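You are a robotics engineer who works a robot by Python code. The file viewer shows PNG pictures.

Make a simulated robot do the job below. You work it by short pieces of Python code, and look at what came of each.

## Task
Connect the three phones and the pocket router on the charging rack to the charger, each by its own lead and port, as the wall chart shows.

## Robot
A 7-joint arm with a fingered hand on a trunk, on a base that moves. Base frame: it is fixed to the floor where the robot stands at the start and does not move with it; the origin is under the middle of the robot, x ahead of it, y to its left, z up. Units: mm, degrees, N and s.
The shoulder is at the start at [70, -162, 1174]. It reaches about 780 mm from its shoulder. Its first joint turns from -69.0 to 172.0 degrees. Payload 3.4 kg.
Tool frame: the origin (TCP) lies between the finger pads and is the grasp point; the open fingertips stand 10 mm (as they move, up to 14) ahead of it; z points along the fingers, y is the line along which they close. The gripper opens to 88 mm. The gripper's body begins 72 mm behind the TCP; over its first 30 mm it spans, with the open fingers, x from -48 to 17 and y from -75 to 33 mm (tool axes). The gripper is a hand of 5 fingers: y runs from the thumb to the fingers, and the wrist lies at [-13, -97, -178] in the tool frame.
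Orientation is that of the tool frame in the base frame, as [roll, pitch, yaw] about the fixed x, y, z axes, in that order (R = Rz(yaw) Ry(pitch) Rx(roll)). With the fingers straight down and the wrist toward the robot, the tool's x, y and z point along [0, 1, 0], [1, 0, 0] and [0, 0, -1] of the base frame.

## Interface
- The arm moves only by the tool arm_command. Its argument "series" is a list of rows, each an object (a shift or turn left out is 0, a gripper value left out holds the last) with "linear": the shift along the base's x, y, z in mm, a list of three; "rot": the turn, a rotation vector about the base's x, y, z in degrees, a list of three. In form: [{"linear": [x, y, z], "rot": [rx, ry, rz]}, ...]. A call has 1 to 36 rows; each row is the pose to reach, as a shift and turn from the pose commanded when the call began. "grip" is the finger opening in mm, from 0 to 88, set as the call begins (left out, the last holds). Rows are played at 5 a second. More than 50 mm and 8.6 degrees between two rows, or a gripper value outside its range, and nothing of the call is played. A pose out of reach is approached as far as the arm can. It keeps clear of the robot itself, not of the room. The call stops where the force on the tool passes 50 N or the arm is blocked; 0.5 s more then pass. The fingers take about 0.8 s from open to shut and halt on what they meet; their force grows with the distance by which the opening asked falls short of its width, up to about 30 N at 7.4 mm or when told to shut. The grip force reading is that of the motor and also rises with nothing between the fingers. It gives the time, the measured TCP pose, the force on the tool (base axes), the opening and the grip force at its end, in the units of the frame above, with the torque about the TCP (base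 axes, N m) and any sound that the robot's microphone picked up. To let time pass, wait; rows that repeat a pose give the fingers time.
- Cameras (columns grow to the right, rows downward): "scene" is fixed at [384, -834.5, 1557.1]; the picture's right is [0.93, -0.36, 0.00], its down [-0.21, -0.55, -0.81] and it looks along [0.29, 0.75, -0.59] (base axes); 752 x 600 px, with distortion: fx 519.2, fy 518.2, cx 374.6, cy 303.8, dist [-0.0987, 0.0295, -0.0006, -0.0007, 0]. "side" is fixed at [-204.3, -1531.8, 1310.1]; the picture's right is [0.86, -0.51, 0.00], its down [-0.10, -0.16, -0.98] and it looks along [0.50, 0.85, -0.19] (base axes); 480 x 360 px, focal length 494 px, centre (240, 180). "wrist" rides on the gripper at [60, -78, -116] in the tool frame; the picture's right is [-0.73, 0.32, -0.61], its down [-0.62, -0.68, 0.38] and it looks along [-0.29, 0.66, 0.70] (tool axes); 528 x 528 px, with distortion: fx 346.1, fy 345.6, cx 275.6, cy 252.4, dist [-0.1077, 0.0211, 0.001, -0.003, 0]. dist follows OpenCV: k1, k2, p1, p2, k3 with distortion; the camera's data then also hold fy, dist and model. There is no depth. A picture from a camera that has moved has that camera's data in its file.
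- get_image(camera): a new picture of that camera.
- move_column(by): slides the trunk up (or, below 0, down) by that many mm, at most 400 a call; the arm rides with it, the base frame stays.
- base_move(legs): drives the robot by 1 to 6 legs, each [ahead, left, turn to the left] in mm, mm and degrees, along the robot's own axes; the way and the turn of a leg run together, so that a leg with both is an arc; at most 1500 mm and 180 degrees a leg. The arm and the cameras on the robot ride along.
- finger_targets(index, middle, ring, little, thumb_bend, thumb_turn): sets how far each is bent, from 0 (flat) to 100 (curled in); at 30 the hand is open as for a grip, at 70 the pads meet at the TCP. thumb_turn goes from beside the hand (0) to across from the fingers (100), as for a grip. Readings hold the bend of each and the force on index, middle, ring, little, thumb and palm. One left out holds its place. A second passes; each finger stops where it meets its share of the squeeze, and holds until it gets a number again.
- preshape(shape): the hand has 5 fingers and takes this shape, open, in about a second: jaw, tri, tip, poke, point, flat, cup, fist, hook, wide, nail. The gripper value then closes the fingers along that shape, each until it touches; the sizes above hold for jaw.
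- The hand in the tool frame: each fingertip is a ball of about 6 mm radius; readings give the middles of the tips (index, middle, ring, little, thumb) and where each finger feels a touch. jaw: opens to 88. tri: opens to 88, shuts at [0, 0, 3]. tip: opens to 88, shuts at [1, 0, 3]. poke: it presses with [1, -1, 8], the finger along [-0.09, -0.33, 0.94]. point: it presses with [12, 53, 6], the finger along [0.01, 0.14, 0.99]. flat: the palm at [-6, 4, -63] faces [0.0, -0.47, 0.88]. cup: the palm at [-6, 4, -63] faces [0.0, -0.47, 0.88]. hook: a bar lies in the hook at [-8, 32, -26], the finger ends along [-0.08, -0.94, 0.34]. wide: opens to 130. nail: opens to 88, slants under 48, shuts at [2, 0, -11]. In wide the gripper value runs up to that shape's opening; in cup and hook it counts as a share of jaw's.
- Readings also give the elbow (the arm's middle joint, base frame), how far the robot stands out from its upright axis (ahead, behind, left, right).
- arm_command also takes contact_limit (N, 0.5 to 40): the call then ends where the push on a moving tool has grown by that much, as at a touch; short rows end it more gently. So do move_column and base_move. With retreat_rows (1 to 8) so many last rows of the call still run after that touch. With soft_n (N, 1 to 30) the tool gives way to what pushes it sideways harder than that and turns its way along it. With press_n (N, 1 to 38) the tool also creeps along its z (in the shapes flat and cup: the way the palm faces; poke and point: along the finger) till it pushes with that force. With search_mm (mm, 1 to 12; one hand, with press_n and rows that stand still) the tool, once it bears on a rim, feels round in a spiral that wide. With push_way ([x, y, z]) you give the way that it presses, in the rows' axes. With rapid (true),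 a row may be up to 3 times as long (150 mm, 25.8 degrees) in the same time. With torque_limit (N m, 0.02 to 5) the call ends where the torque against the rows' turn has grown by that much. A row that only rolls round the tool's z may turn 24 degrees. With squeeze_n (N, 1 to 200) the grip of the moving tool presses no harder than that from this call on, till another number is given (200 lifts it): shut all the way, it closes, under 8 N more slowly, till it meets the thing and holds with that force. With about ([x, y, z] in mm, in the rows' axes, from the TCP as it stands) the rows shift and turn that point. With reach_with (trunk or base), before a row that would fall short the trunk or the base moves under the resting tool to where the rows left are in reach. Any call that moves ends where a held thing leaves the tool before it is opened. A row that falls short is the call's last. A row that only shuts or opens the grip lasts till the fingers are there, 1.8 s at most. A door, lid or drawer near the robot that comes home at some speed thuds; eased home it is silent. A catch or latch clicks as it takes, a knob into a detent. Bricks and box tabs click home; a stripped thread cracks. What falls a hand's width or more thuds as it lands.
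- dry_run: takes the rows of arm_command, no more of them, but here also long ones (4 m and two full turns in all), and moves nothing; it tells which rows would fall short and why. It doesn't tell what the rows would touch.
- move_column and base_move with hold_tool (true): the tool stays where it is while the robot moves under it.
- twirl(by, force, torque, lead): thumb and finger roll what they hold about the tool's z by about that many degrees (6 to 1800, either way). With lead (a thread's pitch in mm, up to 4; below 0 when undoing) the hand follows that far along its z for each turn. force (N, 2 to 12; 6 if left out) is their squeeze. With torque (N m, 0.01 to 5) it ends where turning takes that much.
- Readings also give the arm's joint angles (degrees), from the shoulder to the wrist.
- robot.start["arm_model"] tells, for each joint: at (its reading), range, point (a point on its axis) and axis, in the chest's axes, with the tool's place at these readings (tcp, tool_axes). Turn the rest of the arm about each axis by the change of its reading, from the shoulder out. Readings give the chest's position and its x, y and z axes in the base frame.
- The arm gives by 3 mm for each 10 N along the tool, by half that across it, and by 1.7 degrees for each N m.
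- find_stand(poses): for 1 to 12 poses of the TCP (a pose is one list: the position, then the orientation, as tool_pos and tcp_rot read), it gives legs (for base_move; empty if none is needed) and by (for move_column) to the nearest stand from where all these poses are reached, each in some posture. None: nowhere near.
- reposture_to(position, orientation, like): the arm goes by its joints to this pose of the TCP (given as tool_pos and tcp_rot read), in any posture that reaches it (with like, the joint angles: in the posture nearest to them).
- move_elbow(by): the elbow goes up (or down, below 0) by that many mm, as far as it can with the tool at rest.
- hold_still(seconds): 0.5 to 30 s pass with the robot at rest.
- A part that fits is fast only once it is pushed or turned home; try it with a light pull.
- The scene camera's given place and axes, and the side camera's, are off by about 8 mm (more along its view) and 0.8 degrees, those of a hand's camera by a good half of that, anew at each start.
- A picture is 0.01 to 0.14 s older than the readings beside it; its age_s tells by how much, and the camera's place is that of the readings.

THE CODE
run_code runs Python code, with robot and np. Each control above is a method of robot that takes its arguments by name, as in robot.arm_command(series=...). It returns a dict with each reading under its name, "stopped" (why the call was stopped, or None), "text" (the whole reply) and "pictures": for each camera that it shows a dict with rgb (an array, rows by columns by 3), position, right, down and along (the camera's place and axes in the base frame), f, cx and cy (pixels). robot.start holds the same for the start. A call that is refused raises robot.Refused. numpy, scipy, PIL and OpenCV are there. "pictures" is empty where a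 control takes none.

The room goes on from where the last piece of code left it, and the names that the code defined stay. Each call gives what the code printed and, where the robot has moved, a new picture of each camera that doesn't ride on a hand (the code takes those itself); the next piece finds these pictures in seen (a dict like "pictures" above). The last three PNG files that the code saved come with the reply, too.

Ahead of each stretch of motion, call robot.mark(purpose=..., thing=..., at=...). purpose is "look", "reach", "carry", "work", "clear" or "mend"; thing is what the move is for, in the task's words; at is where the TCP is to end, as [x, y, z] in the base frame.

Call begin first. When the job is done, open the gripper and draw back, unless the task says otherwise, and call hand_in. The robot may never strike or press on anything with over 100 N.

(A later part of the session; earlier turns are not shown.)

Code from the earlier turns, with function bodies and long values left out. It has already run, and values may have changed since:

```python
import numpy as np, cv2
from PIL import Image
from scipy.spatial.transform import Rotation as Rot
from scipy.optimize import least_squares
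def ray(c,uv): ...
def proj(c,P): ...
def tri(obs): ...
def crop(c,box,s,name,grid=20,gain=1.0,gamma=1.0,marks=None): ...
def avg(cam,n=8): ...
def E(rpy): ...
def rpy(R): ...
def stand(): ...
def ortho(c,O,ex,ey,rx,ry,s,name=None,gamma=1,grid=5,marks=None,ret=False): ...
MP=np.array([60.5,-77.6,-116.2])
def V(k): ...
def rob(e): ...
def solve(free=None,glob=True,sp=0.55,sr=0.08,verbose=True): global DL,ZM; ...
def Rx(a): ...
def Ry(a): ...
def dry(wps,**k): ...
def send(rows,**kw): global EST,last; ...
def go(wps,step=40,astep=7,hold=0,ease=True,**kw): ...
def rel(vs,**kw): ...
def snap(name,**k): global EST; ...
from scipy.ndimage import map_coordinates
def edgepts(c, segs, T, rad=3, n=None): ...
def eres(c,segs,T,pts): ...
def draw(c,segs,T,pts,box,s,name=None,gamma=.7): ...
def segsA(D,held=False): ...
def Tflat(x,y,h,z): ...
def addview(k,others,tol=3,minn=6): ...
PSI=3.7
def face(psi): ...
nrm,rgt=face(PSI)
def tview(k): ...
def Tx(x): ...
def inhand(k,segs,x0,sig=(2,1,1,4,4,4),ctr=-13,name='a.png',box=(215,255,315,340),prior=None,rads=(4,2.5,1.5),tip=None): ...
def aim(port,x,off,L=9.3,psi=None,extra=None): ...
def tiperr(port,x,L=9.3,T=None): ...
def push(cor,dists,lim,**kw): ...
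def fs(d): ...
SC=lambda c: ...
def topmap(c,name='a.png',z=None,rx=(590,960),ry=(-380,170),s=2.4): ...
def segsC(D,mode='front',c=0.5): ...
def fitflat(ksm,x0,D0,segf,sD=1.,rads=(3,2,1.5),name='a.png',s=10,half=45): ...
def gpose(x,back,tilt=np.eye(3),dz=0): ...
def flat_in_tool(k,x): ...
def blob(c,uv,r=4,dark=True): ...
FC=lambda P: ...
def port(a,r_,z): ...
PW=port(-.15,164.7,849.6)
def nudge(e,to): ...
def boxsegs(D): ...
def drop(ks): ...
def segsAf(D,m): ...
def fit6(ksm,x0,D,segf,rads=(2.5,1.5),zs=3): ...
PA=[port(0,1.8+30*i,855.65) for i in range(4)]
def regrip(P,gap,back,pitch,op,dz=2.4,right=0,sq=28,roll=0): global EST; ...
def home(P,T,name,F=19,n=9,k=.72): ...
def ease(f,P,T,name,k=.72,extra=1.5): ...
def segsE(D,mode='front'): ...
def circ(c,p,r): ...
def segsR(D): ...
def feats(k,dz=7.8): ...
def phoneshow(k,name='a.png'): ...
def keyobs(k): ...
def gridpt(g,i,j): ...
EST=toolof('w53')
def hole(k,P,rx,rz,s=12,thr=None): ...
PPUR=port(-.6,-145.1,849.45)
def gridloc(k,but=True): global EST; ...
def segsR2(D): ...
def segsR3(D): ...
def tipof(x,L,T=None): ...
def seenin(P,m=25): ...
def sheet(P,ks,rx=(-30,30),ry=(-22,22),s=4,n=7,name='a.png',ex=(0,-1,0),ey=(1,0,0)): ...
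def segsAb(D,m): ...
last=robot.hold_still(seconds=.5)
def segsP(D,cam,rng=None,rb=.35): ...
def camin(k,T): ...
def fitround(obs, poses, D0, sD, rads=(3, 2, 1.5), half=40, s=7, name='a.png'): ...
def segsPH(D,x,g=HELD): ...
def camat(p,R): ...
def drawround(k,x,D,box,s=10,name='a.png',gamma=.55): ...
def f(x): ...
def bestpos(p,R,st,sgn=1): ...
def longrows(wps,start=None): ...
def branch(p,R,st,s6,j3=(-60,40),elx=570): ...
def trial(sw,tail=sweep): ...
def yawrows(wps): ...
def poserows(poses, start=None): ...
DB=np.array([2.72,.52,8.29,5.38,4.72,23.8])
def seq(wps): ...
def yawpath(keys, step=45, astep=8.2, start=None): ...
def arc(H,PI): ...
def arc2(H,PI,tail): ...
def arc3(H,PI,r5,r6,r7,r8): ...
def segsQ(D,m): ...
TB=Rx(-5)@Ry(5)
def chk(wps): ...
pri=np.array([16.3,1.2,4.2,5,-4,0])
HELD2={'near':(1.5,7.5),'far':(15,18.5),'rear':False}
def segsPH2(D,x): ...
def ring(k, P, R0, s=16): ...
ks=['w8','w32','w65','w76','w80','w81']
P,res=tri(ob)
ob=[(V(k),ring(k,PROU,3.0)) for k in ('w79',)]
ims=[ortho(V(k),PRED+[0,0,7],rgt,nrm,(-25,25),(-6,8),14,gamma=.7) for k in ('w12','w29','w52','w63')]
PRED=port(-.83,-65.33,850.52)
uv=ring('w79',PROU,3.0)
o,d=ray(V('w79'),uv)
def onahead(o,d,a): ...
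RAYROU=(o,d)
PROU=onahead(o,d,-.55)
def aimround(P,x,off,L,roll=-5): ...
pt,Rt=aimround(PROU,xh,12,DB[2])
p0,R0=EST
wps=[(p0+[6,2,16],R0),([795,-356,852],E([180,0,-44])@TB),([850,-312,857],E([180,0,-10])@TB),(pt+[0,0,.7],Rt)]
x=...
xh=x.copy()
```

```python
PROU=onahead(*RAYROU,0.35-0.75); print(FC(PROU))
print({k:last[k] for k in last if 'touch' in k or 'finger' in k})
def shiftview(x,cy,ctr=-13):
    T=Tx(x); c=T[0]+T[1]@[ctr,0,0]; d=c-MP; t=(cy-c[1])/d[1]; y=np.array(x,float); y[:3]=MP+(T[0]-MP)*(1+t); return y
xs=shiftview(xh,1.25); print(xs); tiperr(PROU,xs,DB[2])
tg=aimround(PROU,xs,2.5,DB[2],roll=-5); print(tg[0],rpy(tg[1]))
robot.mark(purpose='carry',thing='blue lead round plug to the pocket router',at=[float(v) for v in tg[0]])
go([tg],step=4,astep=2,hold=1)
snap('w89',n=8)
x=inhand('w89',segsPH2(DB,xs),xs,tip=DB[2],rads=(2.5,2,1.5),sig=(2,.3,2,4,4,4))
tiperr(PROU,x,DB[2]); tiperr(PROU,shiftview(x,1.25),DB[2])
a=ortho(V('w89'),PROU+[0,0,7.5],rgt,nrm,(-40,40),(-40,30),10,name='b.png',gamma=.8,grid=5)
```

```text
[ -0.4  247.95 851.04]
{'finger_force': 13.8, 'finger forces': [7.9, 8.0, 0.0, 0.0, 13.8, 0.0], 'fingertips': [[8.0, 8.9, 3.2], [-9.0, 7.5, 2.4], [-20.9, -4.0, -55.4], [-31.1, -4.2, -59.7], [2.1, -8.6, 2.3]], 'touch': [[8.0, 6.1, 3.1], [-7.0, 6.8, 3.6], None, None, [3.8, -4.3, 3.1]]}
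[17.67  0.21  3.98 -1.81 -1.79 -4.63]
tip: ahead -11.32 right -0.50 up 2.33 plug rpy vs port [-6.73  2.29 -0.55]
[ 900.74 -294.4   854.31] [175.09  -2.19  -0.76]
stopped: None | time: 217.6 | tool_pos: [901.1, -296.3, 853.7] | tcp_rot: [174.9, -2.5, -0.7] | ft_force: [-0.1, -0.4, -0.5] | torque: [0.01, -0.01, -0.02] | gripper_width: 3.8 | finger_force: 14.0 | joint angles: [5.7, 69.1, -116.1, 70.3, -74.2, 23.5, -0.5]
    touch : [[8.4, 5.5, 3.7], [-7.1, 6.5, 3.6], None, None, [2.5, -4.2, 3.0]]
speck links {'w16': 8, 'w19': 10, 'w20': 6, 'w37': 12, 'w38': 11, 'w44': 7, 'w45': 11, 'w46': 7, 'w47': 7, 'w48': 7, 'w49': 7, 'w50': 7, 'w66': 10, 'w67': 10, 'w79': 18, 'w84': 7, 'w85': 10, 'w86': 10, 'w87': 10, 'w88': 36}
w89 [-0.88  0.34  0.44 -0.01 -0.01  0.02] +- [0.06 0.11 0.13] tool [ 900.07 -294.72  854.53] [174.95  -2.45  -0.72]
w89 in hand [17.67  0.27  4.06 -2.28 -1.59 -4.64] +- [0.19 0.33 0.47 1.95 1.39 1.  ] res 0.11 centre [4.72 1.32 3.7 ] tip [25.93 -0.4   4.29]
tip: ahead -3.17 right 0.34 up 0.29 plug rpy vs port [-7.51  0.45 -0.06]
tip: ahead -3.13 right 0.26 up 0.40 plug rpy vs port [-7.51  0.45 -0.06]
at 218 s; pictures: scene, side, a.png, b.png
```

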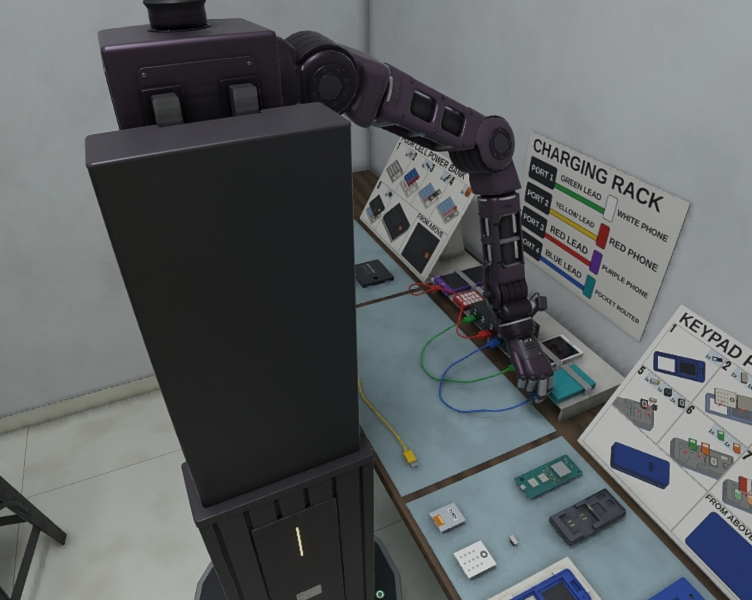

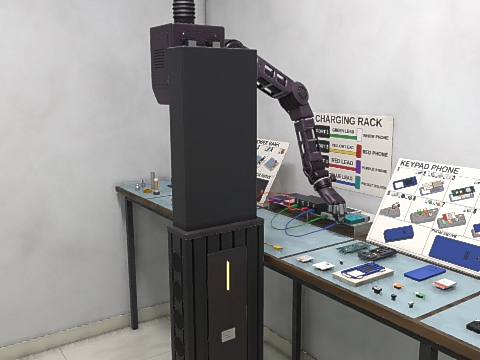

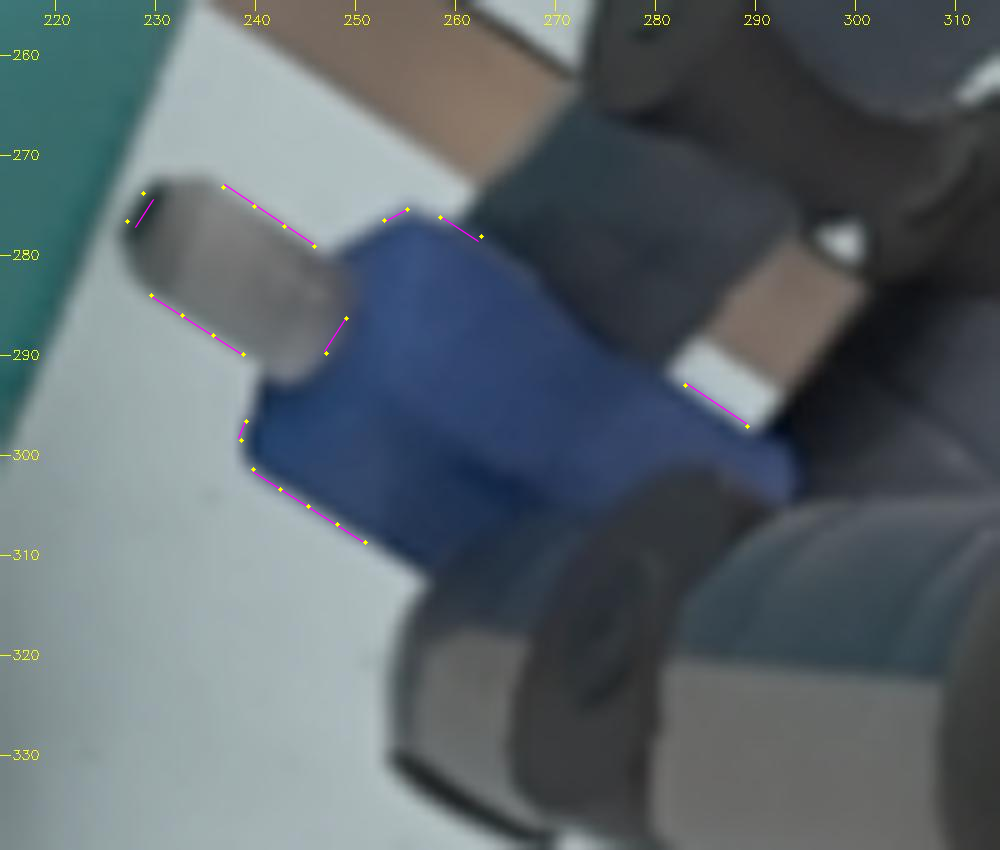

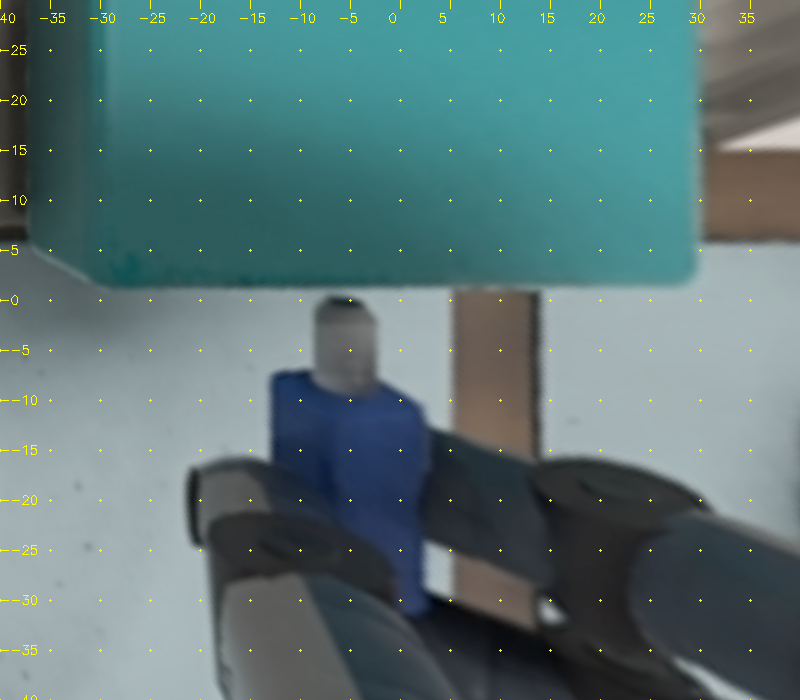

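```python
xh=x.copy()
robot.mark(purpose='work',thing='blue lead round plug into the pocket router',at=[float(v) for v in EST[0]+11*nrm])
cor=-0.2*rgt+np.array([0,0,-0.5])
rel([cor+d*nrm for d in (1.2,2.6,4,5.5,7,7.6)])
snap('w90',n=6)
print(last['fingertips'],last['finger forces'])
x=inhand('w90',segsPH2(DB,xh),xh,tip=DB[2],rads=(2.5,2,1.5),sig=(2,.5,2,4,4,4))
tiperr(PROU,x,DB[2])
a=ortho(V('w90'),PROU+[0,0,4.7],rgt,nrm,(-25,25),(-40,10),14,name='b.png',gamma=.8,grid=5)
```

```text
stopped: None | time: 219.3 | tool_pos: [906.7, -295.4, 852.3] | tcp_rot: [175.0, -2.2, -0.8] | ft_force: [-2.8, 0.1, -0.2] | torque: [0.0, 0.02, 0.0] | gripper_width: 2.8 | finger_force: 17.3 | joint angles: [4.0, 68.9, -114.0, 67.9, -70.3, 24.4, -5.4]
    touch : [[6.9, 5.7, 4.0], [-8.7, 6.0, 4.1], None, None, [1.0, -4.1, 3.1]]
speck links {'w19': 6, 'w37': 9, 'w38': 8, 'w45': 8, 'w66': 6, 'w67': 6, 'w79': 12, 'w85': 9, 'w86': 8, 'w87': 9, 'w88': 28, 'w89': 29}
w90 [-0.1   0.08  0.02 -0.05 -0.02  0.02] +- [0.07 0.15 0.23] tool [ 906.46 -294.17  853.28] [174.9   -2.21  -0.81]
[[6.9, 8.7, 4.1], [-9.9, 7.9, 2.8], [-20.9, -4.0, -55.4], [-31.1, -4.2, -59.7], [1.1, -7.5, 3.2]] [10.2, 9.0, 0.0, 0.0, 18.0, 0.0]
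w90 in hand [16.63  1.12  4.66 -1.97 -1.76 -2.01] +- [0.25 0.45 0.62 2.33 1.44 1.11] res 0.15 centre [3.65 1.57 4.26] tip [24.91  0.83  4.91]
tip: ahead 2.13 right 1.44 up -1.60 plug rpy vs port [-7.14  0.29  2.67]
at 219 s; pictures: scene, side, a.png, b.png
```

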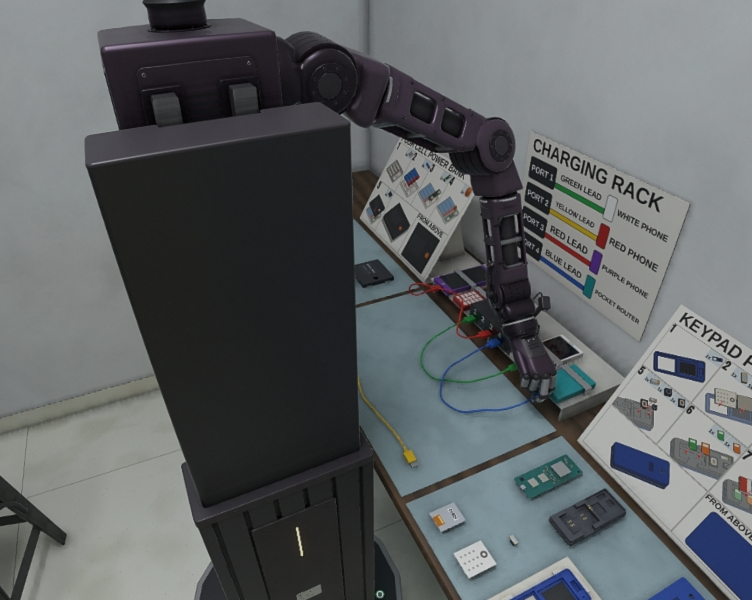

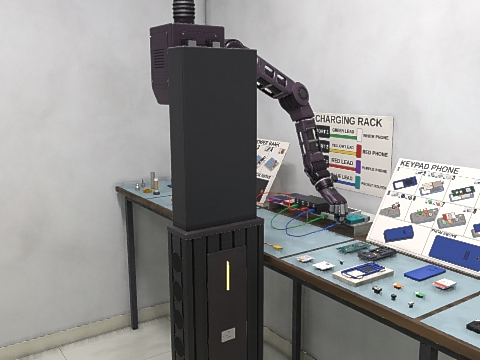

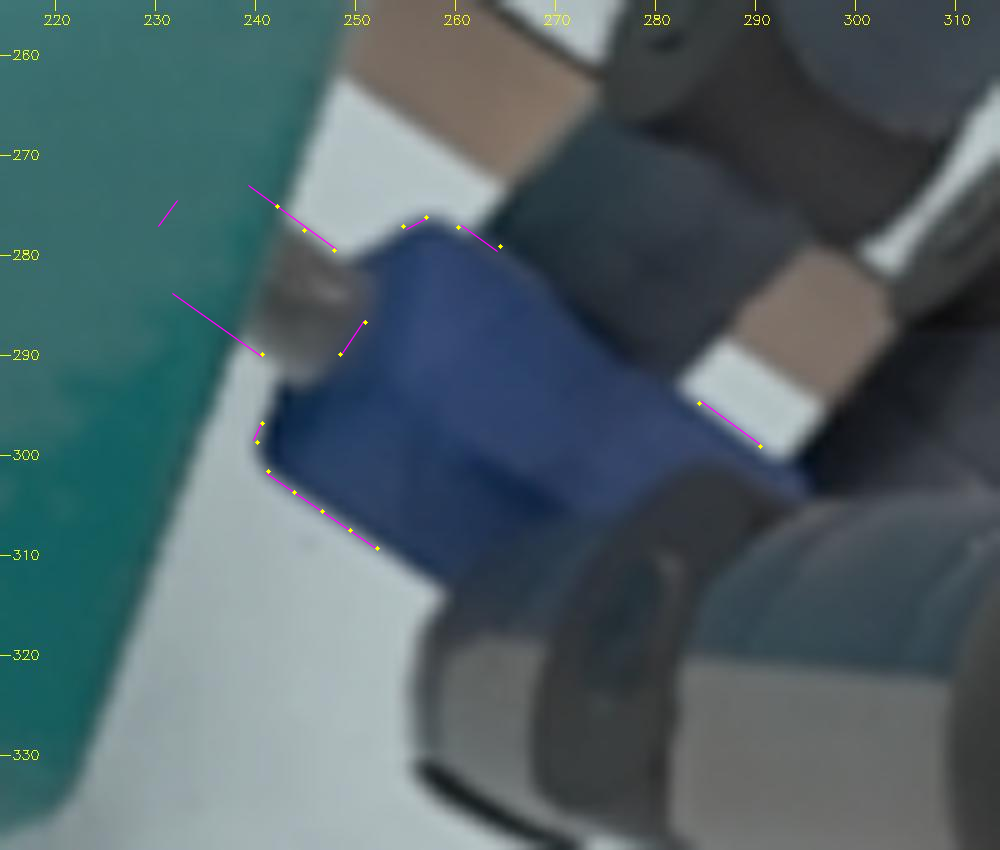

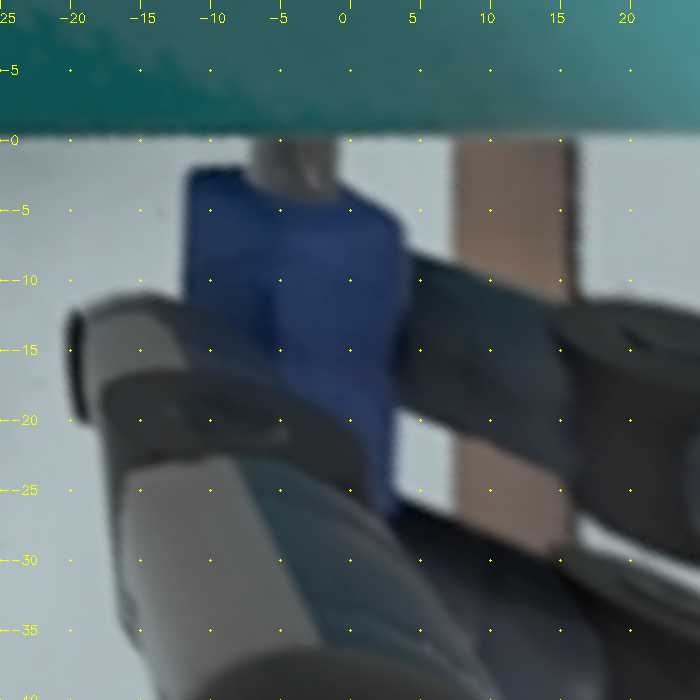

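```python
send([{'linear':[0,0,0]}]*6,press_n=15,push_way=[float(v) for v in nrm])
snap('w91',n=6)
print(last['fingertips'],last['finger forces'],FC(EST[0]))
x=inhand('w91',segsPH2(DB,x)[4:],x,tip=DB[2],rads=(2.5,2,1.5),sig=(3,.5,2,4,4,4))
tiperr(PROU,x,DB[2])
a=ortho(V('w91'),PROU+[0,0,4.7],rgt,nrm,(-25,25),(-40,10),14,name='b.png',gamma=.8,grid=5)
```

```text
stopped: None | time: 220.7 | tool_pos: [907.0, -297.8, 853.8] | tcp_rot: [174.8, -1.9, -1.0] | ft_force: [-15.1, -2.3, -2.3] | torque: [-0.04, 0.06, -0.07] | gripper_width: 2.2 | finger_force: 19.8 | joint angles: [2.4, 68.6, -112.0, 65.9, -67.0, 25.5, -9.7]
    mean force : [-10.17, -1.2, -0.92]
    touch : [[6.6, 6.7, 3.7], [-7.1, 7.2, 6.3], None, None, [2.0, -3.2, 2.6]]
speck links {'w19': 8, 'w37': 10, 'w38': 9, 'w45': 10, 'w46': 6, 'w47': 6, 'w48': 6, 'w49': 6, 'w50': 6, 'w66': 10, 'w67': 10, 'w79': 15, 'w85': 9, 'w86': 9, 'w87': 9, 'w88': 30, 'w89': 35, 'w90': 32}
w91 [-0.65 -1.23  0.33  0.02 -0.01  0.02] +- [0.06 0.12 0.16] tool [ 907.43 -294.88  853.01] [174.77  -1.74  -1.01]
[[7.9, 8.9, 4.1], [-9.2, 8.6, 2.7], [-20.9, -4.0, -55.4], [-31.1, -4.2, -59.7], [-0.3, -7.4, 1.6]] [11.1, 22.0, 0.0, 0.0, 17.4, 0.0] [-22.25 246.94 853.01]
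w91 in hand [16.38  0.71  4.41 -1.41 -1.96 -3.97] +- [0.28 0.57 0.85 2.6  2.85 2.01] res 0.16 centre [3.42 1.61 3.97] tip [24.64  0.14  4.69]
tip: ahead 2.79 right 1.59 up -1.94 plug rpy vs port [-6.75 -0.58  0.94]
at 221 s; pictures: scene, side, a.png, b.png
```

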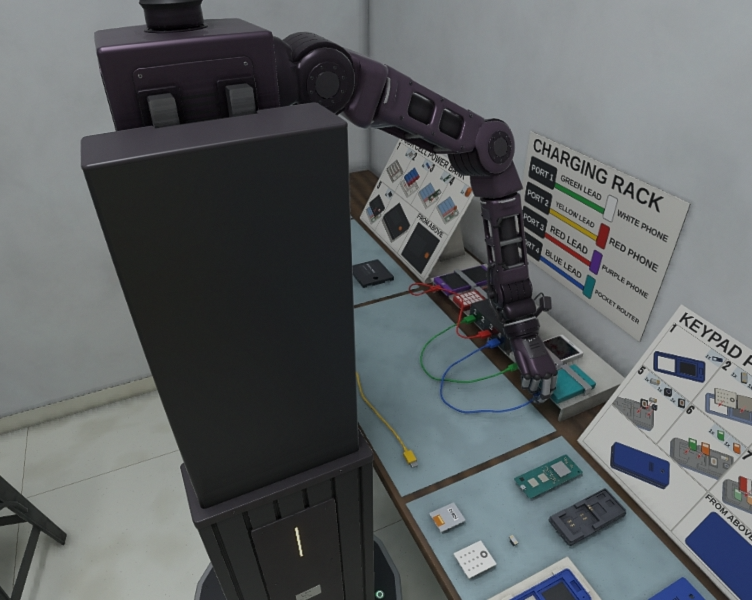

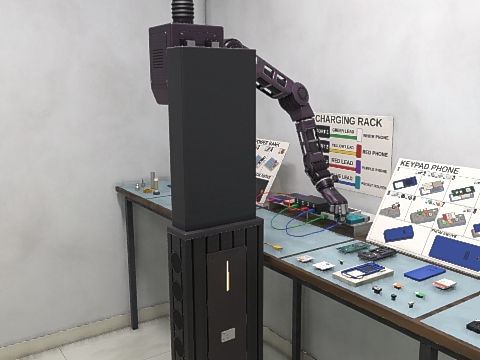

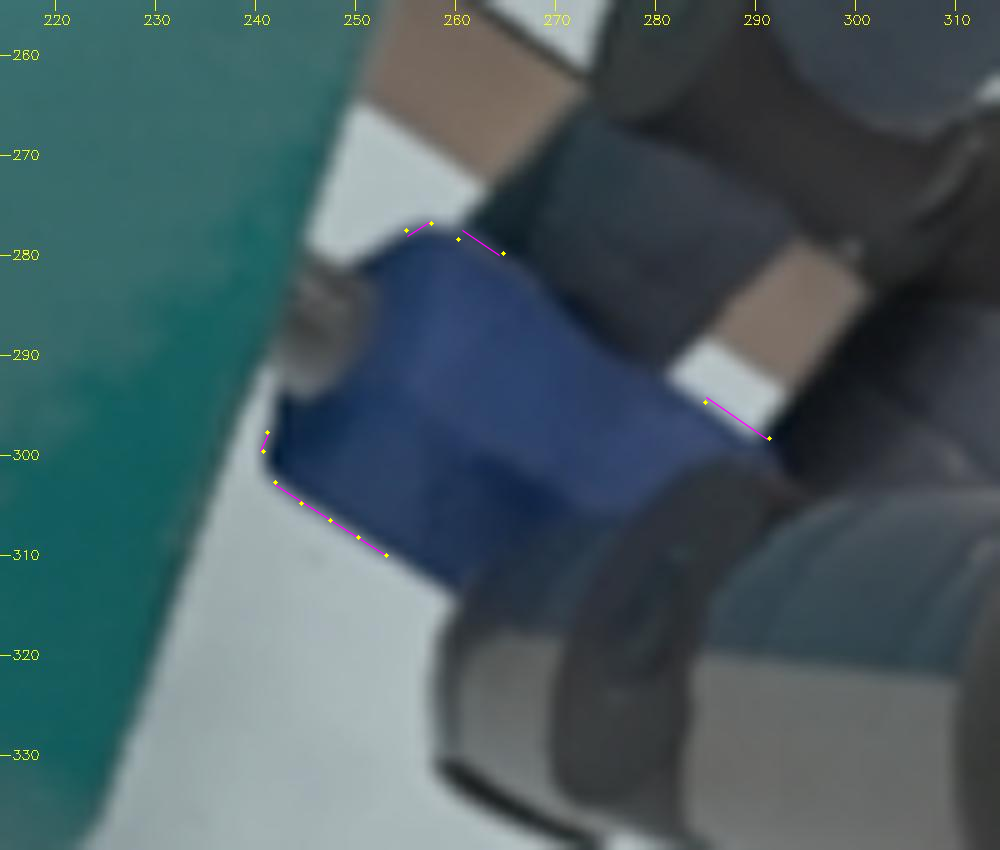

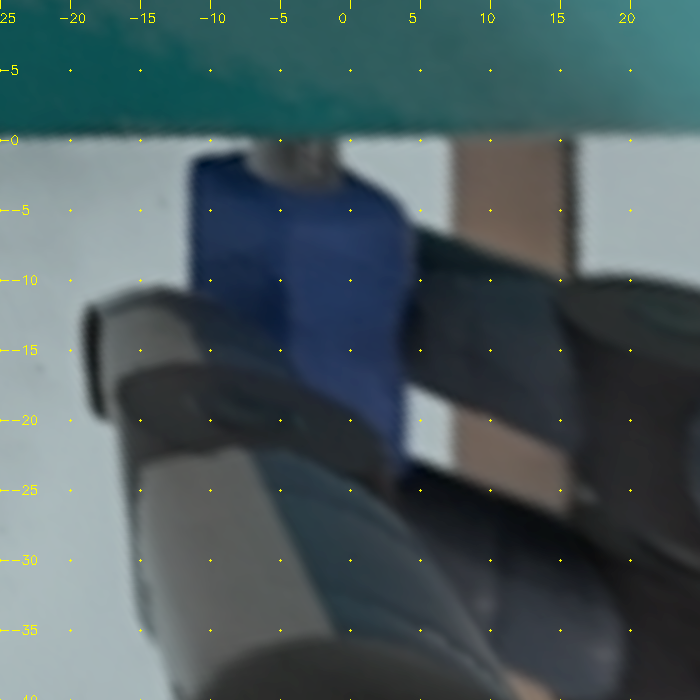

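```python
send([{'linear':[0,0,0]}]*6,press_n=20,push_way=[float(v) for v in nrm])
snap('w92',n=6)
print(last['fingertips'],last['finger forces'],FC(EST[0]))
x=inhand('w92',segsPH2(DB,x)[4:],x,tip=DB[2],rads=(2.5,2,1.5),sig=(3,.5,2,4,4,4))
tiperr(PROU,x,DB[2])
a=ortho(V('w92'),PROU+[0,0,4.7],rgt,nrm,(-25,25),(-40,10),14,name='b.png',gamma=.8,grid=5)
```

```text
stopped: None | time: 222.1 | tool_pos: [908.8, -297.0, 852.8] | tcp_rot: [174.7, -1.7, -1.2] | ft_force: [-18.5, -2.2, -0.1] | torque: [-0.04, 0.11, -0.15] | gripper_width: 2.4 | finger_force: 20.2 | joint angles: [1.7, 68.3, -111.2, 65.0, -65.6, 25.9, -11.4]
    mean force : [-17.71, -2.93, -1.11]
    touch : [[7.0, 6.3, 4.7], [-6.8, 8.0, 6.6], None, None, [-0.4, -3.3, 3.1]]
speck links {'w19': 7, 'w37': 11, 'w38': 9, 'w44': 6, 'w45': 9, 'w66': 7, 'w67': 7, 'w79': 13, 'w84': 6, 'w85': 9, 'w86': 9, 'w87': 10, 'w88': 30, 'w89': 30, 'w90': 30, 'w91': 31}
w92 [-0.55 -0.06  0.23 -0.03 -0.01  0.06] +- [0.06 0.11 0.18] tool [ 908.54 -295.75  853.1 ] [174.68  -1.66  -1.13]
[[7.9, 8.9, 4.1], [-9.2, 9.1, 4.2], [-20.9, -4.0, -55.4], [-31.1, -4.2, -59.7], [-0.3, -7.4, 1.6]] [10.6, 25.4, 0.1, 0.0, 17.2, 0.1] [-21.2  247.88 853.1 ]
w92 in hand [15.71  0.18  3.86  2.18 -0.9  -5.93] +- [0.26 0.53 0.76 2.44 2.85 2.03] res 0.07 centre [2.78 1.53 3.65] tip [23.96 -0.67  3.99]
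tip: ahead 3.20 right 1.65 up -1.27 plug rpy vs port [-3.28  0.21 -0.99]
at 222 s; pictures: scene, side, a.png, b.png
```

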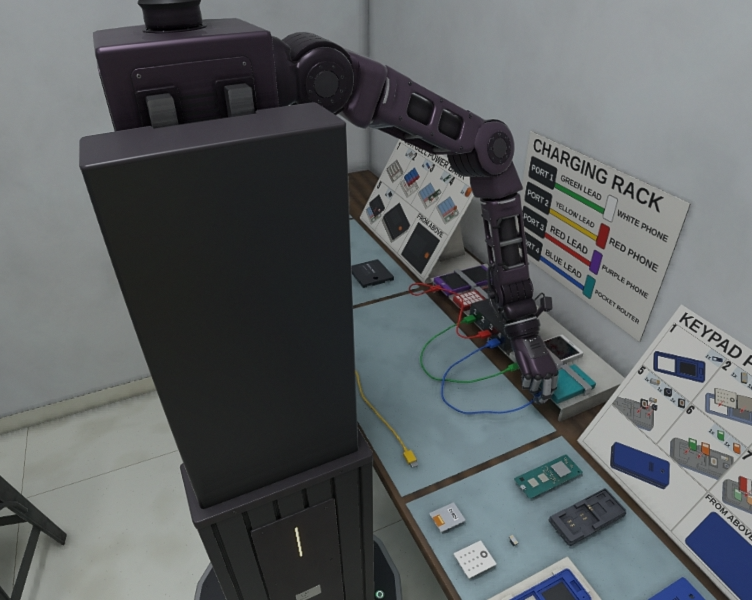

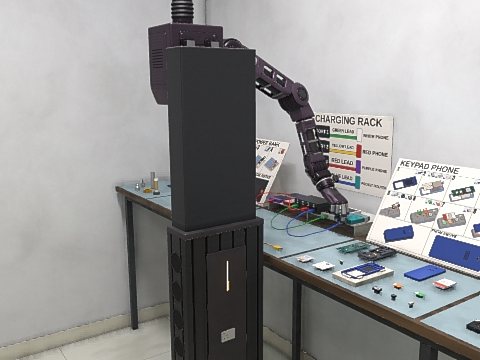

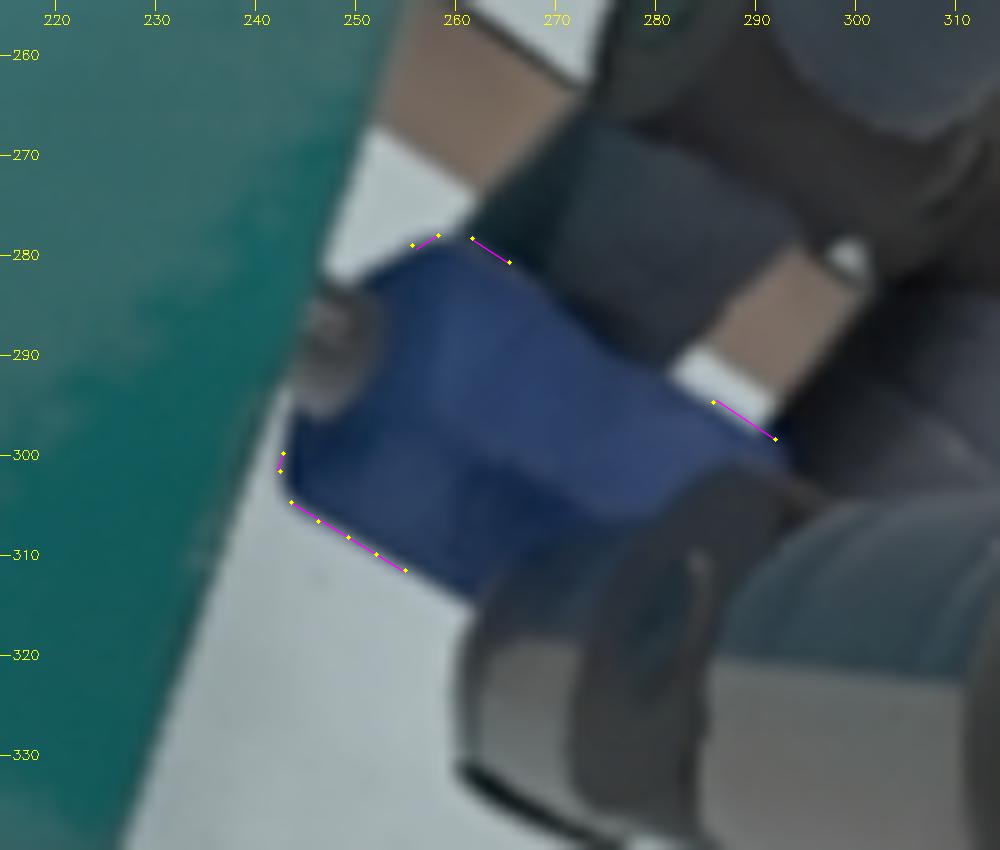

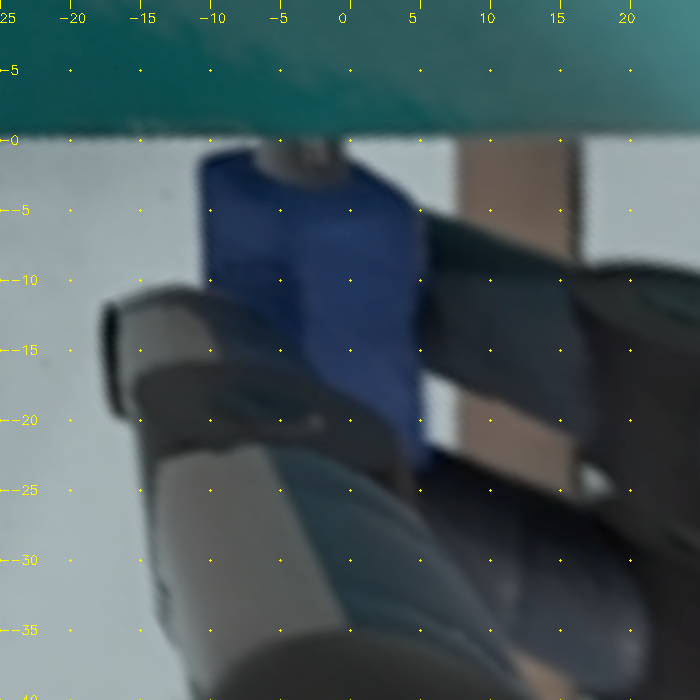

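```python
ks=[k for k in seenin(PROU,10) if FC(V(k)['position'])[0]<-25]
for k in ks: print(k,FC(V(k)['position']).round(0),round(np.linalg.norm(V(k)['position']-PROU)))
ks2=sorted(ks,key=lambda k:-abs((V(k)['position']-PROU)@nrm)/np.linalg.norm(V(k)['position']-PROU)**2)[:6]
ims=[]
for k in ks2:
    a=ortho(V(k),PROU,rgt,[0,0,1],(-36,36),(-14,14),10,gamma=.7,grid=5); cv2.putText(a,k,(60,50),0,.7,(0,255,255),2); ims.append(a)
while len(ims)%2: ims.append(ims[0]*0)
Image.fromarray(np.vstack([np.hstack(ims[i:i+2]) for i in range(0,len(ims),2)])).save('a.png')
```

```text
w0 [-732. -274. 1295.] 1002
w8 [-122. -118.  968.] 403
w19 [-31.  83. 967.] 204
w32 [-150. -184.  998.] 481
w35 [-25. -21. 970.] 295
w37 [-146.  -13.  925.] 307
w38 [-147.  -11.  921.] 306
w79 [-124.   96.  979.] 235
w80 [-277. -256.  906.] 577
w81 [-276. -224.  950.] 556
at 222 s; pictures: a.png
```

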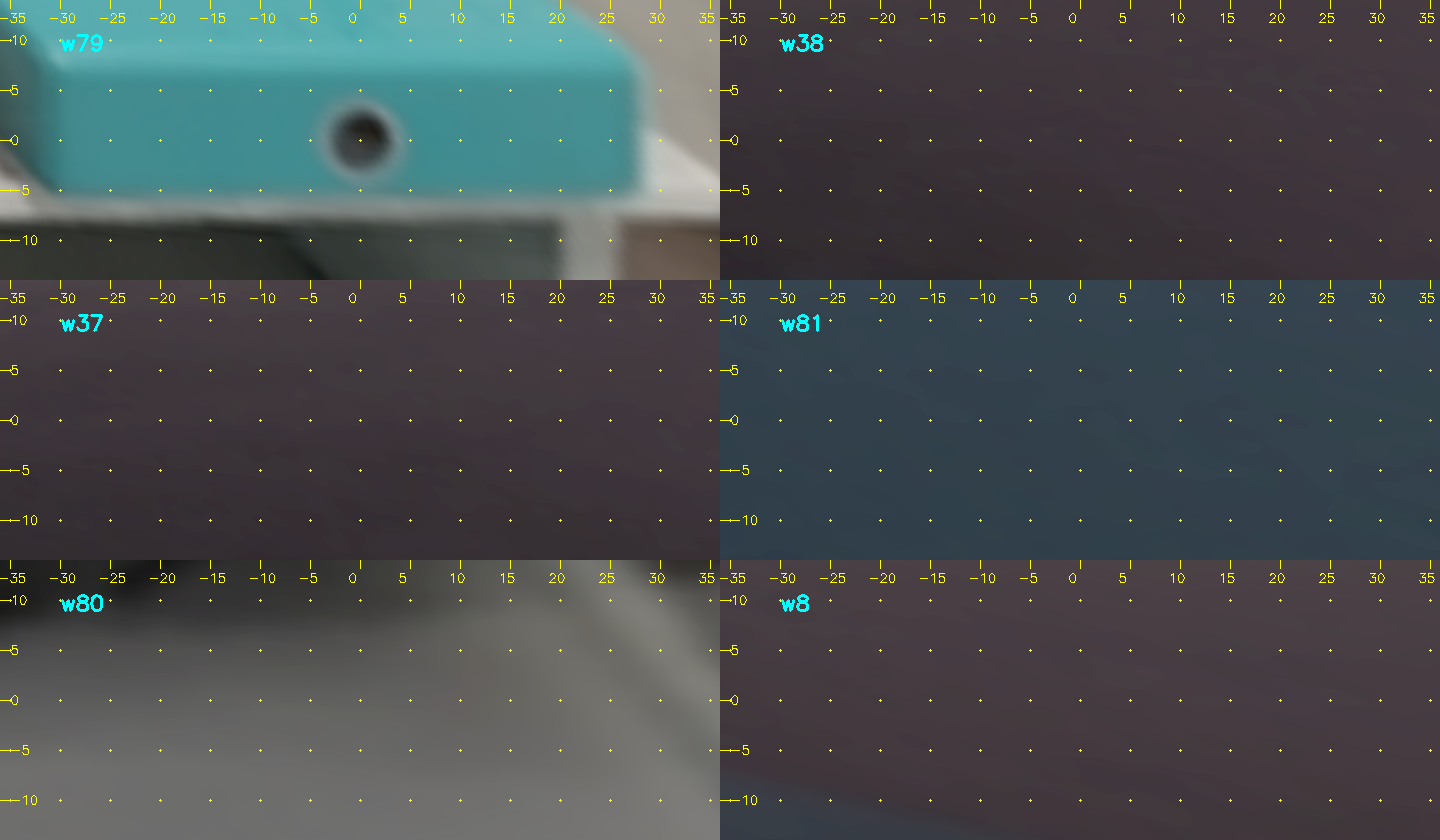

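```python
sc=avg('scene',16); print(type(SC), SC.keys() if isinstance(SC,dict) else None)
u=proj(sc,PROU); print(u)
crop(sc,(520,375,570,415),20,'a.png',grid=10,gamma=.7)
s0=robot.start['pictures']['scene']
crop(s0,(520,375,570,415),20,'b.png',grid=10,gamma=.7)
crop(V('w92'),(225,265,275,315),18,'c.png',grid=10,gamma=.6)
print(proj(V('w79'),PROU))
```

```text
<class 'function'> None
[539.61 384.02]
[183.34  68.73]
at 222 s; pictures: a.png, b.png, c.png
```

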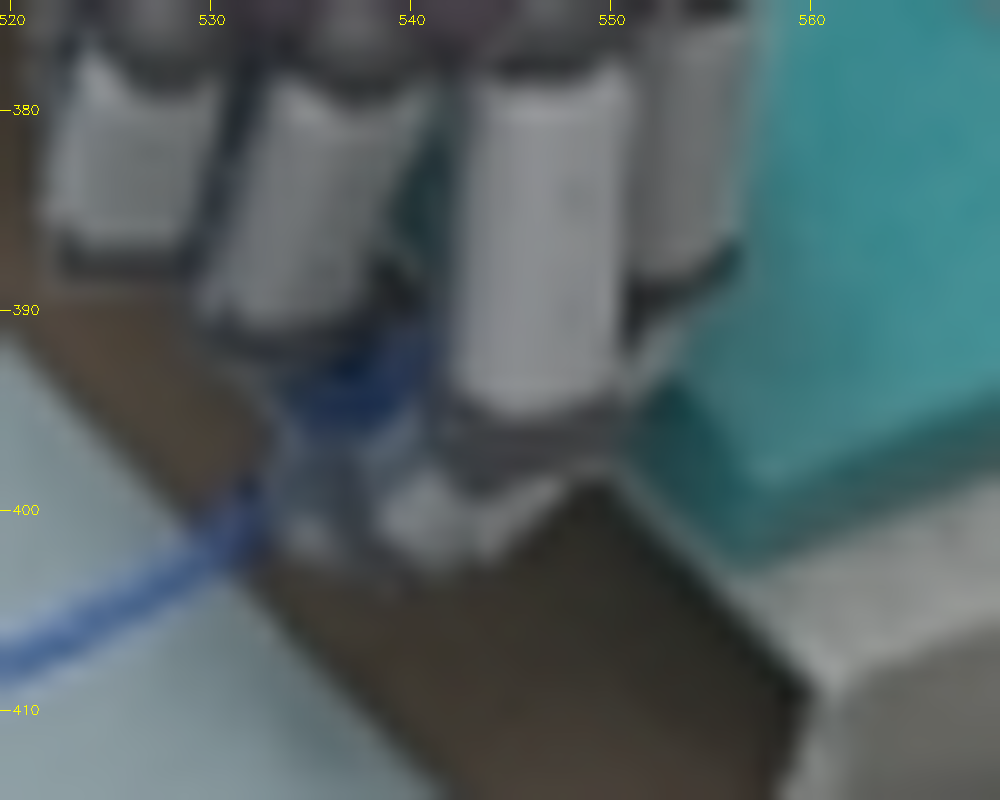

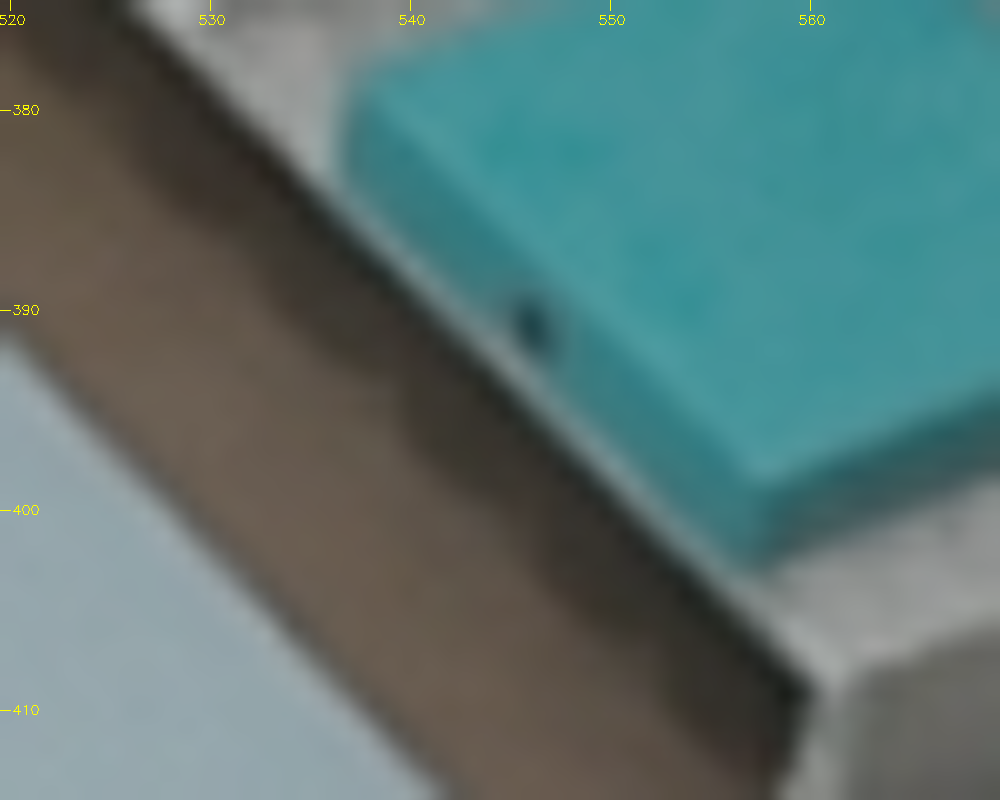

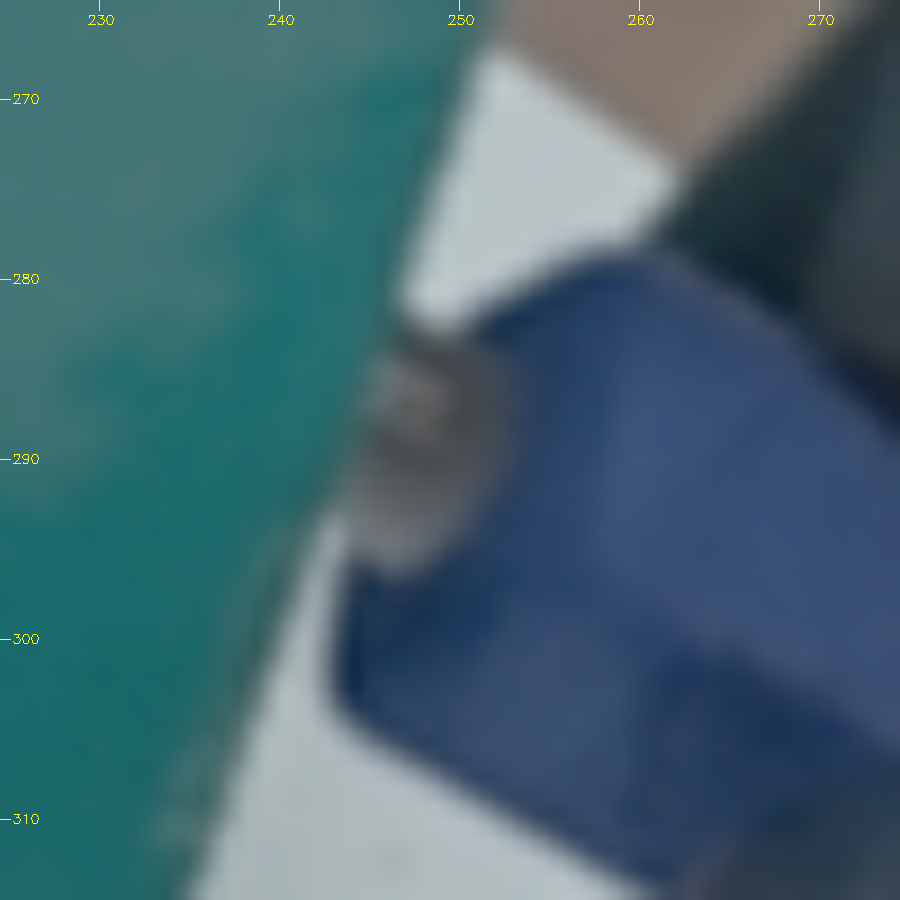

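```python
print(FC(PW),FC(PPUR),FC(PRED),[FC(p) for p in PA])
ims=[]
for P in (PW,PRED,PPUR):
    ks=[k for k in seenin(P,10) if FC(V(k)['position'])[0]<-45]
    ks=sorted(ks,key=lambda k:-abs((V(k)['position']-P)@nrm)/np.linalg.norm(V(k)['position']-P)**2)[:8]
    for k in ks:
        a=ortho(V(k),P,rgt,[0,0,1],(-14,14),(-12,12),6,gamma=.7,grid=5); cv2.putText(a,k,(40,40),0,.5,(0,255,255),1); ims.append(a)
    while len(ims)%8: ims.append(ims[0]*0)
Image.fromarray(np.vstack([np.hstack(ims[i:i+8]) for i in range(0,len(ims),8)])).save('a.png')
ortho(V('w79'),PROU,rgt,[0,0,1],(-130,40),(-14,14),8,name='b.png',gamma=.7,grid=5)
```

```text
[ -0.15 164.7  849.6 ] [  -0.6  -145.1   849.45] [ -0.83 -65.33 850.52] [array([ -0.  ,   1.8 , 855.65]), array([ -0.  ,  31.8 , 855.65]), array([  0.  ,  61.8 , 855.65]), array([ -0.  ,  91.8 , 855.65])]
at 222 s; pictures: a.png, b.png
```

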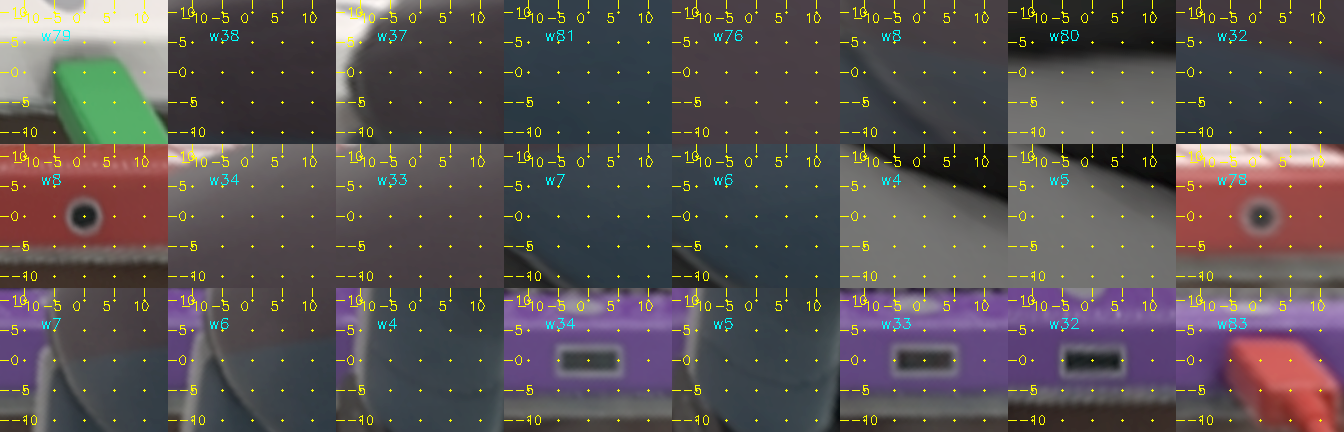

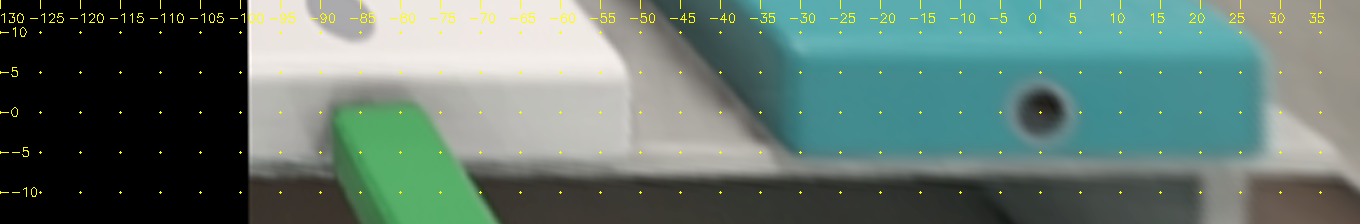

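```python
r=robot.get_image(camera='wrist'); print({k:r[k] for k in r if k not in('pictures','text')})
F=[];Tq=[]
for i in range(24):
    r=robot.get_image(camera='side')
    if 'ft_force' in r: F.append(r['ft_force']); Tq.append(r['torque'])
F=np.array(F);Tq=np.array(Tq); print(F.mean(0),F.std(0),Tq.mean(0)*1000,Tq.std(0)*1000)
```

```text
{'stopped': None, 'taken': ''}
code175:6: RuntimeWarning: Mean of empty slice.
  F=np.array(F);Tq=np.array(Tq); print(F.mean(0),F.std(0),Tq.mean(0)*1000,Tq.std(0)*1000)
numpy/_core/_methods.py:144: RuntimeWarning: invalid value encountered in scalar divide
  ret = ret.dtype.type(ret / rcount)
numpy/_core/_methods.py:222: RuntimeWarning: Degrees of freedom <= 0 for slice
  ret = _var(a, axis=axis, dtype=dtype, out=out, ddof=ddof,
numpy/_core/_methods.py:180: RuntimeWarning: invalid value encountered in divide
  arrmean = um.true_divide(arrmean, div, out=arrmean,
numpy/_core/_methods.py:214: RuntimeWarning: invalid value encountered in scalar divide
  ret = ret.dtype.type(ret / rcount)
nan nan nan nan
at 222 s; pictures: none, as the robot has not moved
```

```python
send([{'linear':[0,0,0]}]*8,press_n=25,push_way=[float(v) for v in nrm])
snap('w93',n=6)
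print(last['fingertips'],last['finger forces'],FC(EST[0]))
x=inhand('w93',segsPH2(DB,x)[4:],x,tip=DB[2],rads=(2.5,2,1.5),sig=(3,.5,2,4,4,4))
tiperr(PROU,x,DB[2])
a=ortho(V('w93'),PROU+[0,0,4.7],rgt,nrm,(-25,25),(-40,10),14,name='b.png',gamma=.8,grid=5)
```

```text
stopped: None | time: 224.1 | tool_pos: [910.5, -299.1, 853.5] | tcp_rot: [174.5, -1.5, -1.3] | ft_force: [-25.2, -4.7, 0.2] | torque: [-0.02, 0.2, -0.23] | gripper_width: 2.6 | finger_force: 20.0 | joint angles: [0.7, 68.2, -109.9, 63.6, -63.5, 26.8, -14.1]
    mean force : [-22.64, -3.72, 0.16]
    touch : [[6.9, 7.9, 4.1], [-8.2, 9.7, 5.8], None, None, [-1.4, -2.8, 1.3]]
speck links {'w19': 7, 'w37': 10, 'w38': 8, 'w45': 10, 'w79': 12, 'w85': 10, 'w86': 9, 'w87': 9, 'w88': 27, 'w89': 27, 'w90': 24, 'w91': 27, 'w92': 27}
w93 [-1.13 -1.    0.83 -0.01 -0.04 -0.03] +- [0.06 0.12 0.21] tool [ 910.42 -296.48  853.49] [174.56  -1.48  -1.35]
[[7.9, 8.9, 4.1], [-9.2, 10.3, 4.0], [-20.9, -4.0, -55.4], [-31.1, -4.2, -59.7], [-2.2, -6.0, 2.6]] [10.6, 30.0, 0.0, 0.0, 16.5, 0.1] [-19.37 248.73 853.49]
w93 in hand [14.93 -0.32  3.75  1.36 -2.56 -7.98] +- [0.3  0.56 0.79 2.57 2.91 2.02] res 0.17 centre [2.07 1.48 3.17] tip [23.13 -1.47  4.12]
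tip: ahead 4.27 right 1.75 up -1.19 plug rpy vs port [-4.24 -1.84 -2.65]
at 224 s; pictures: scene, side, a.png, b.png
```

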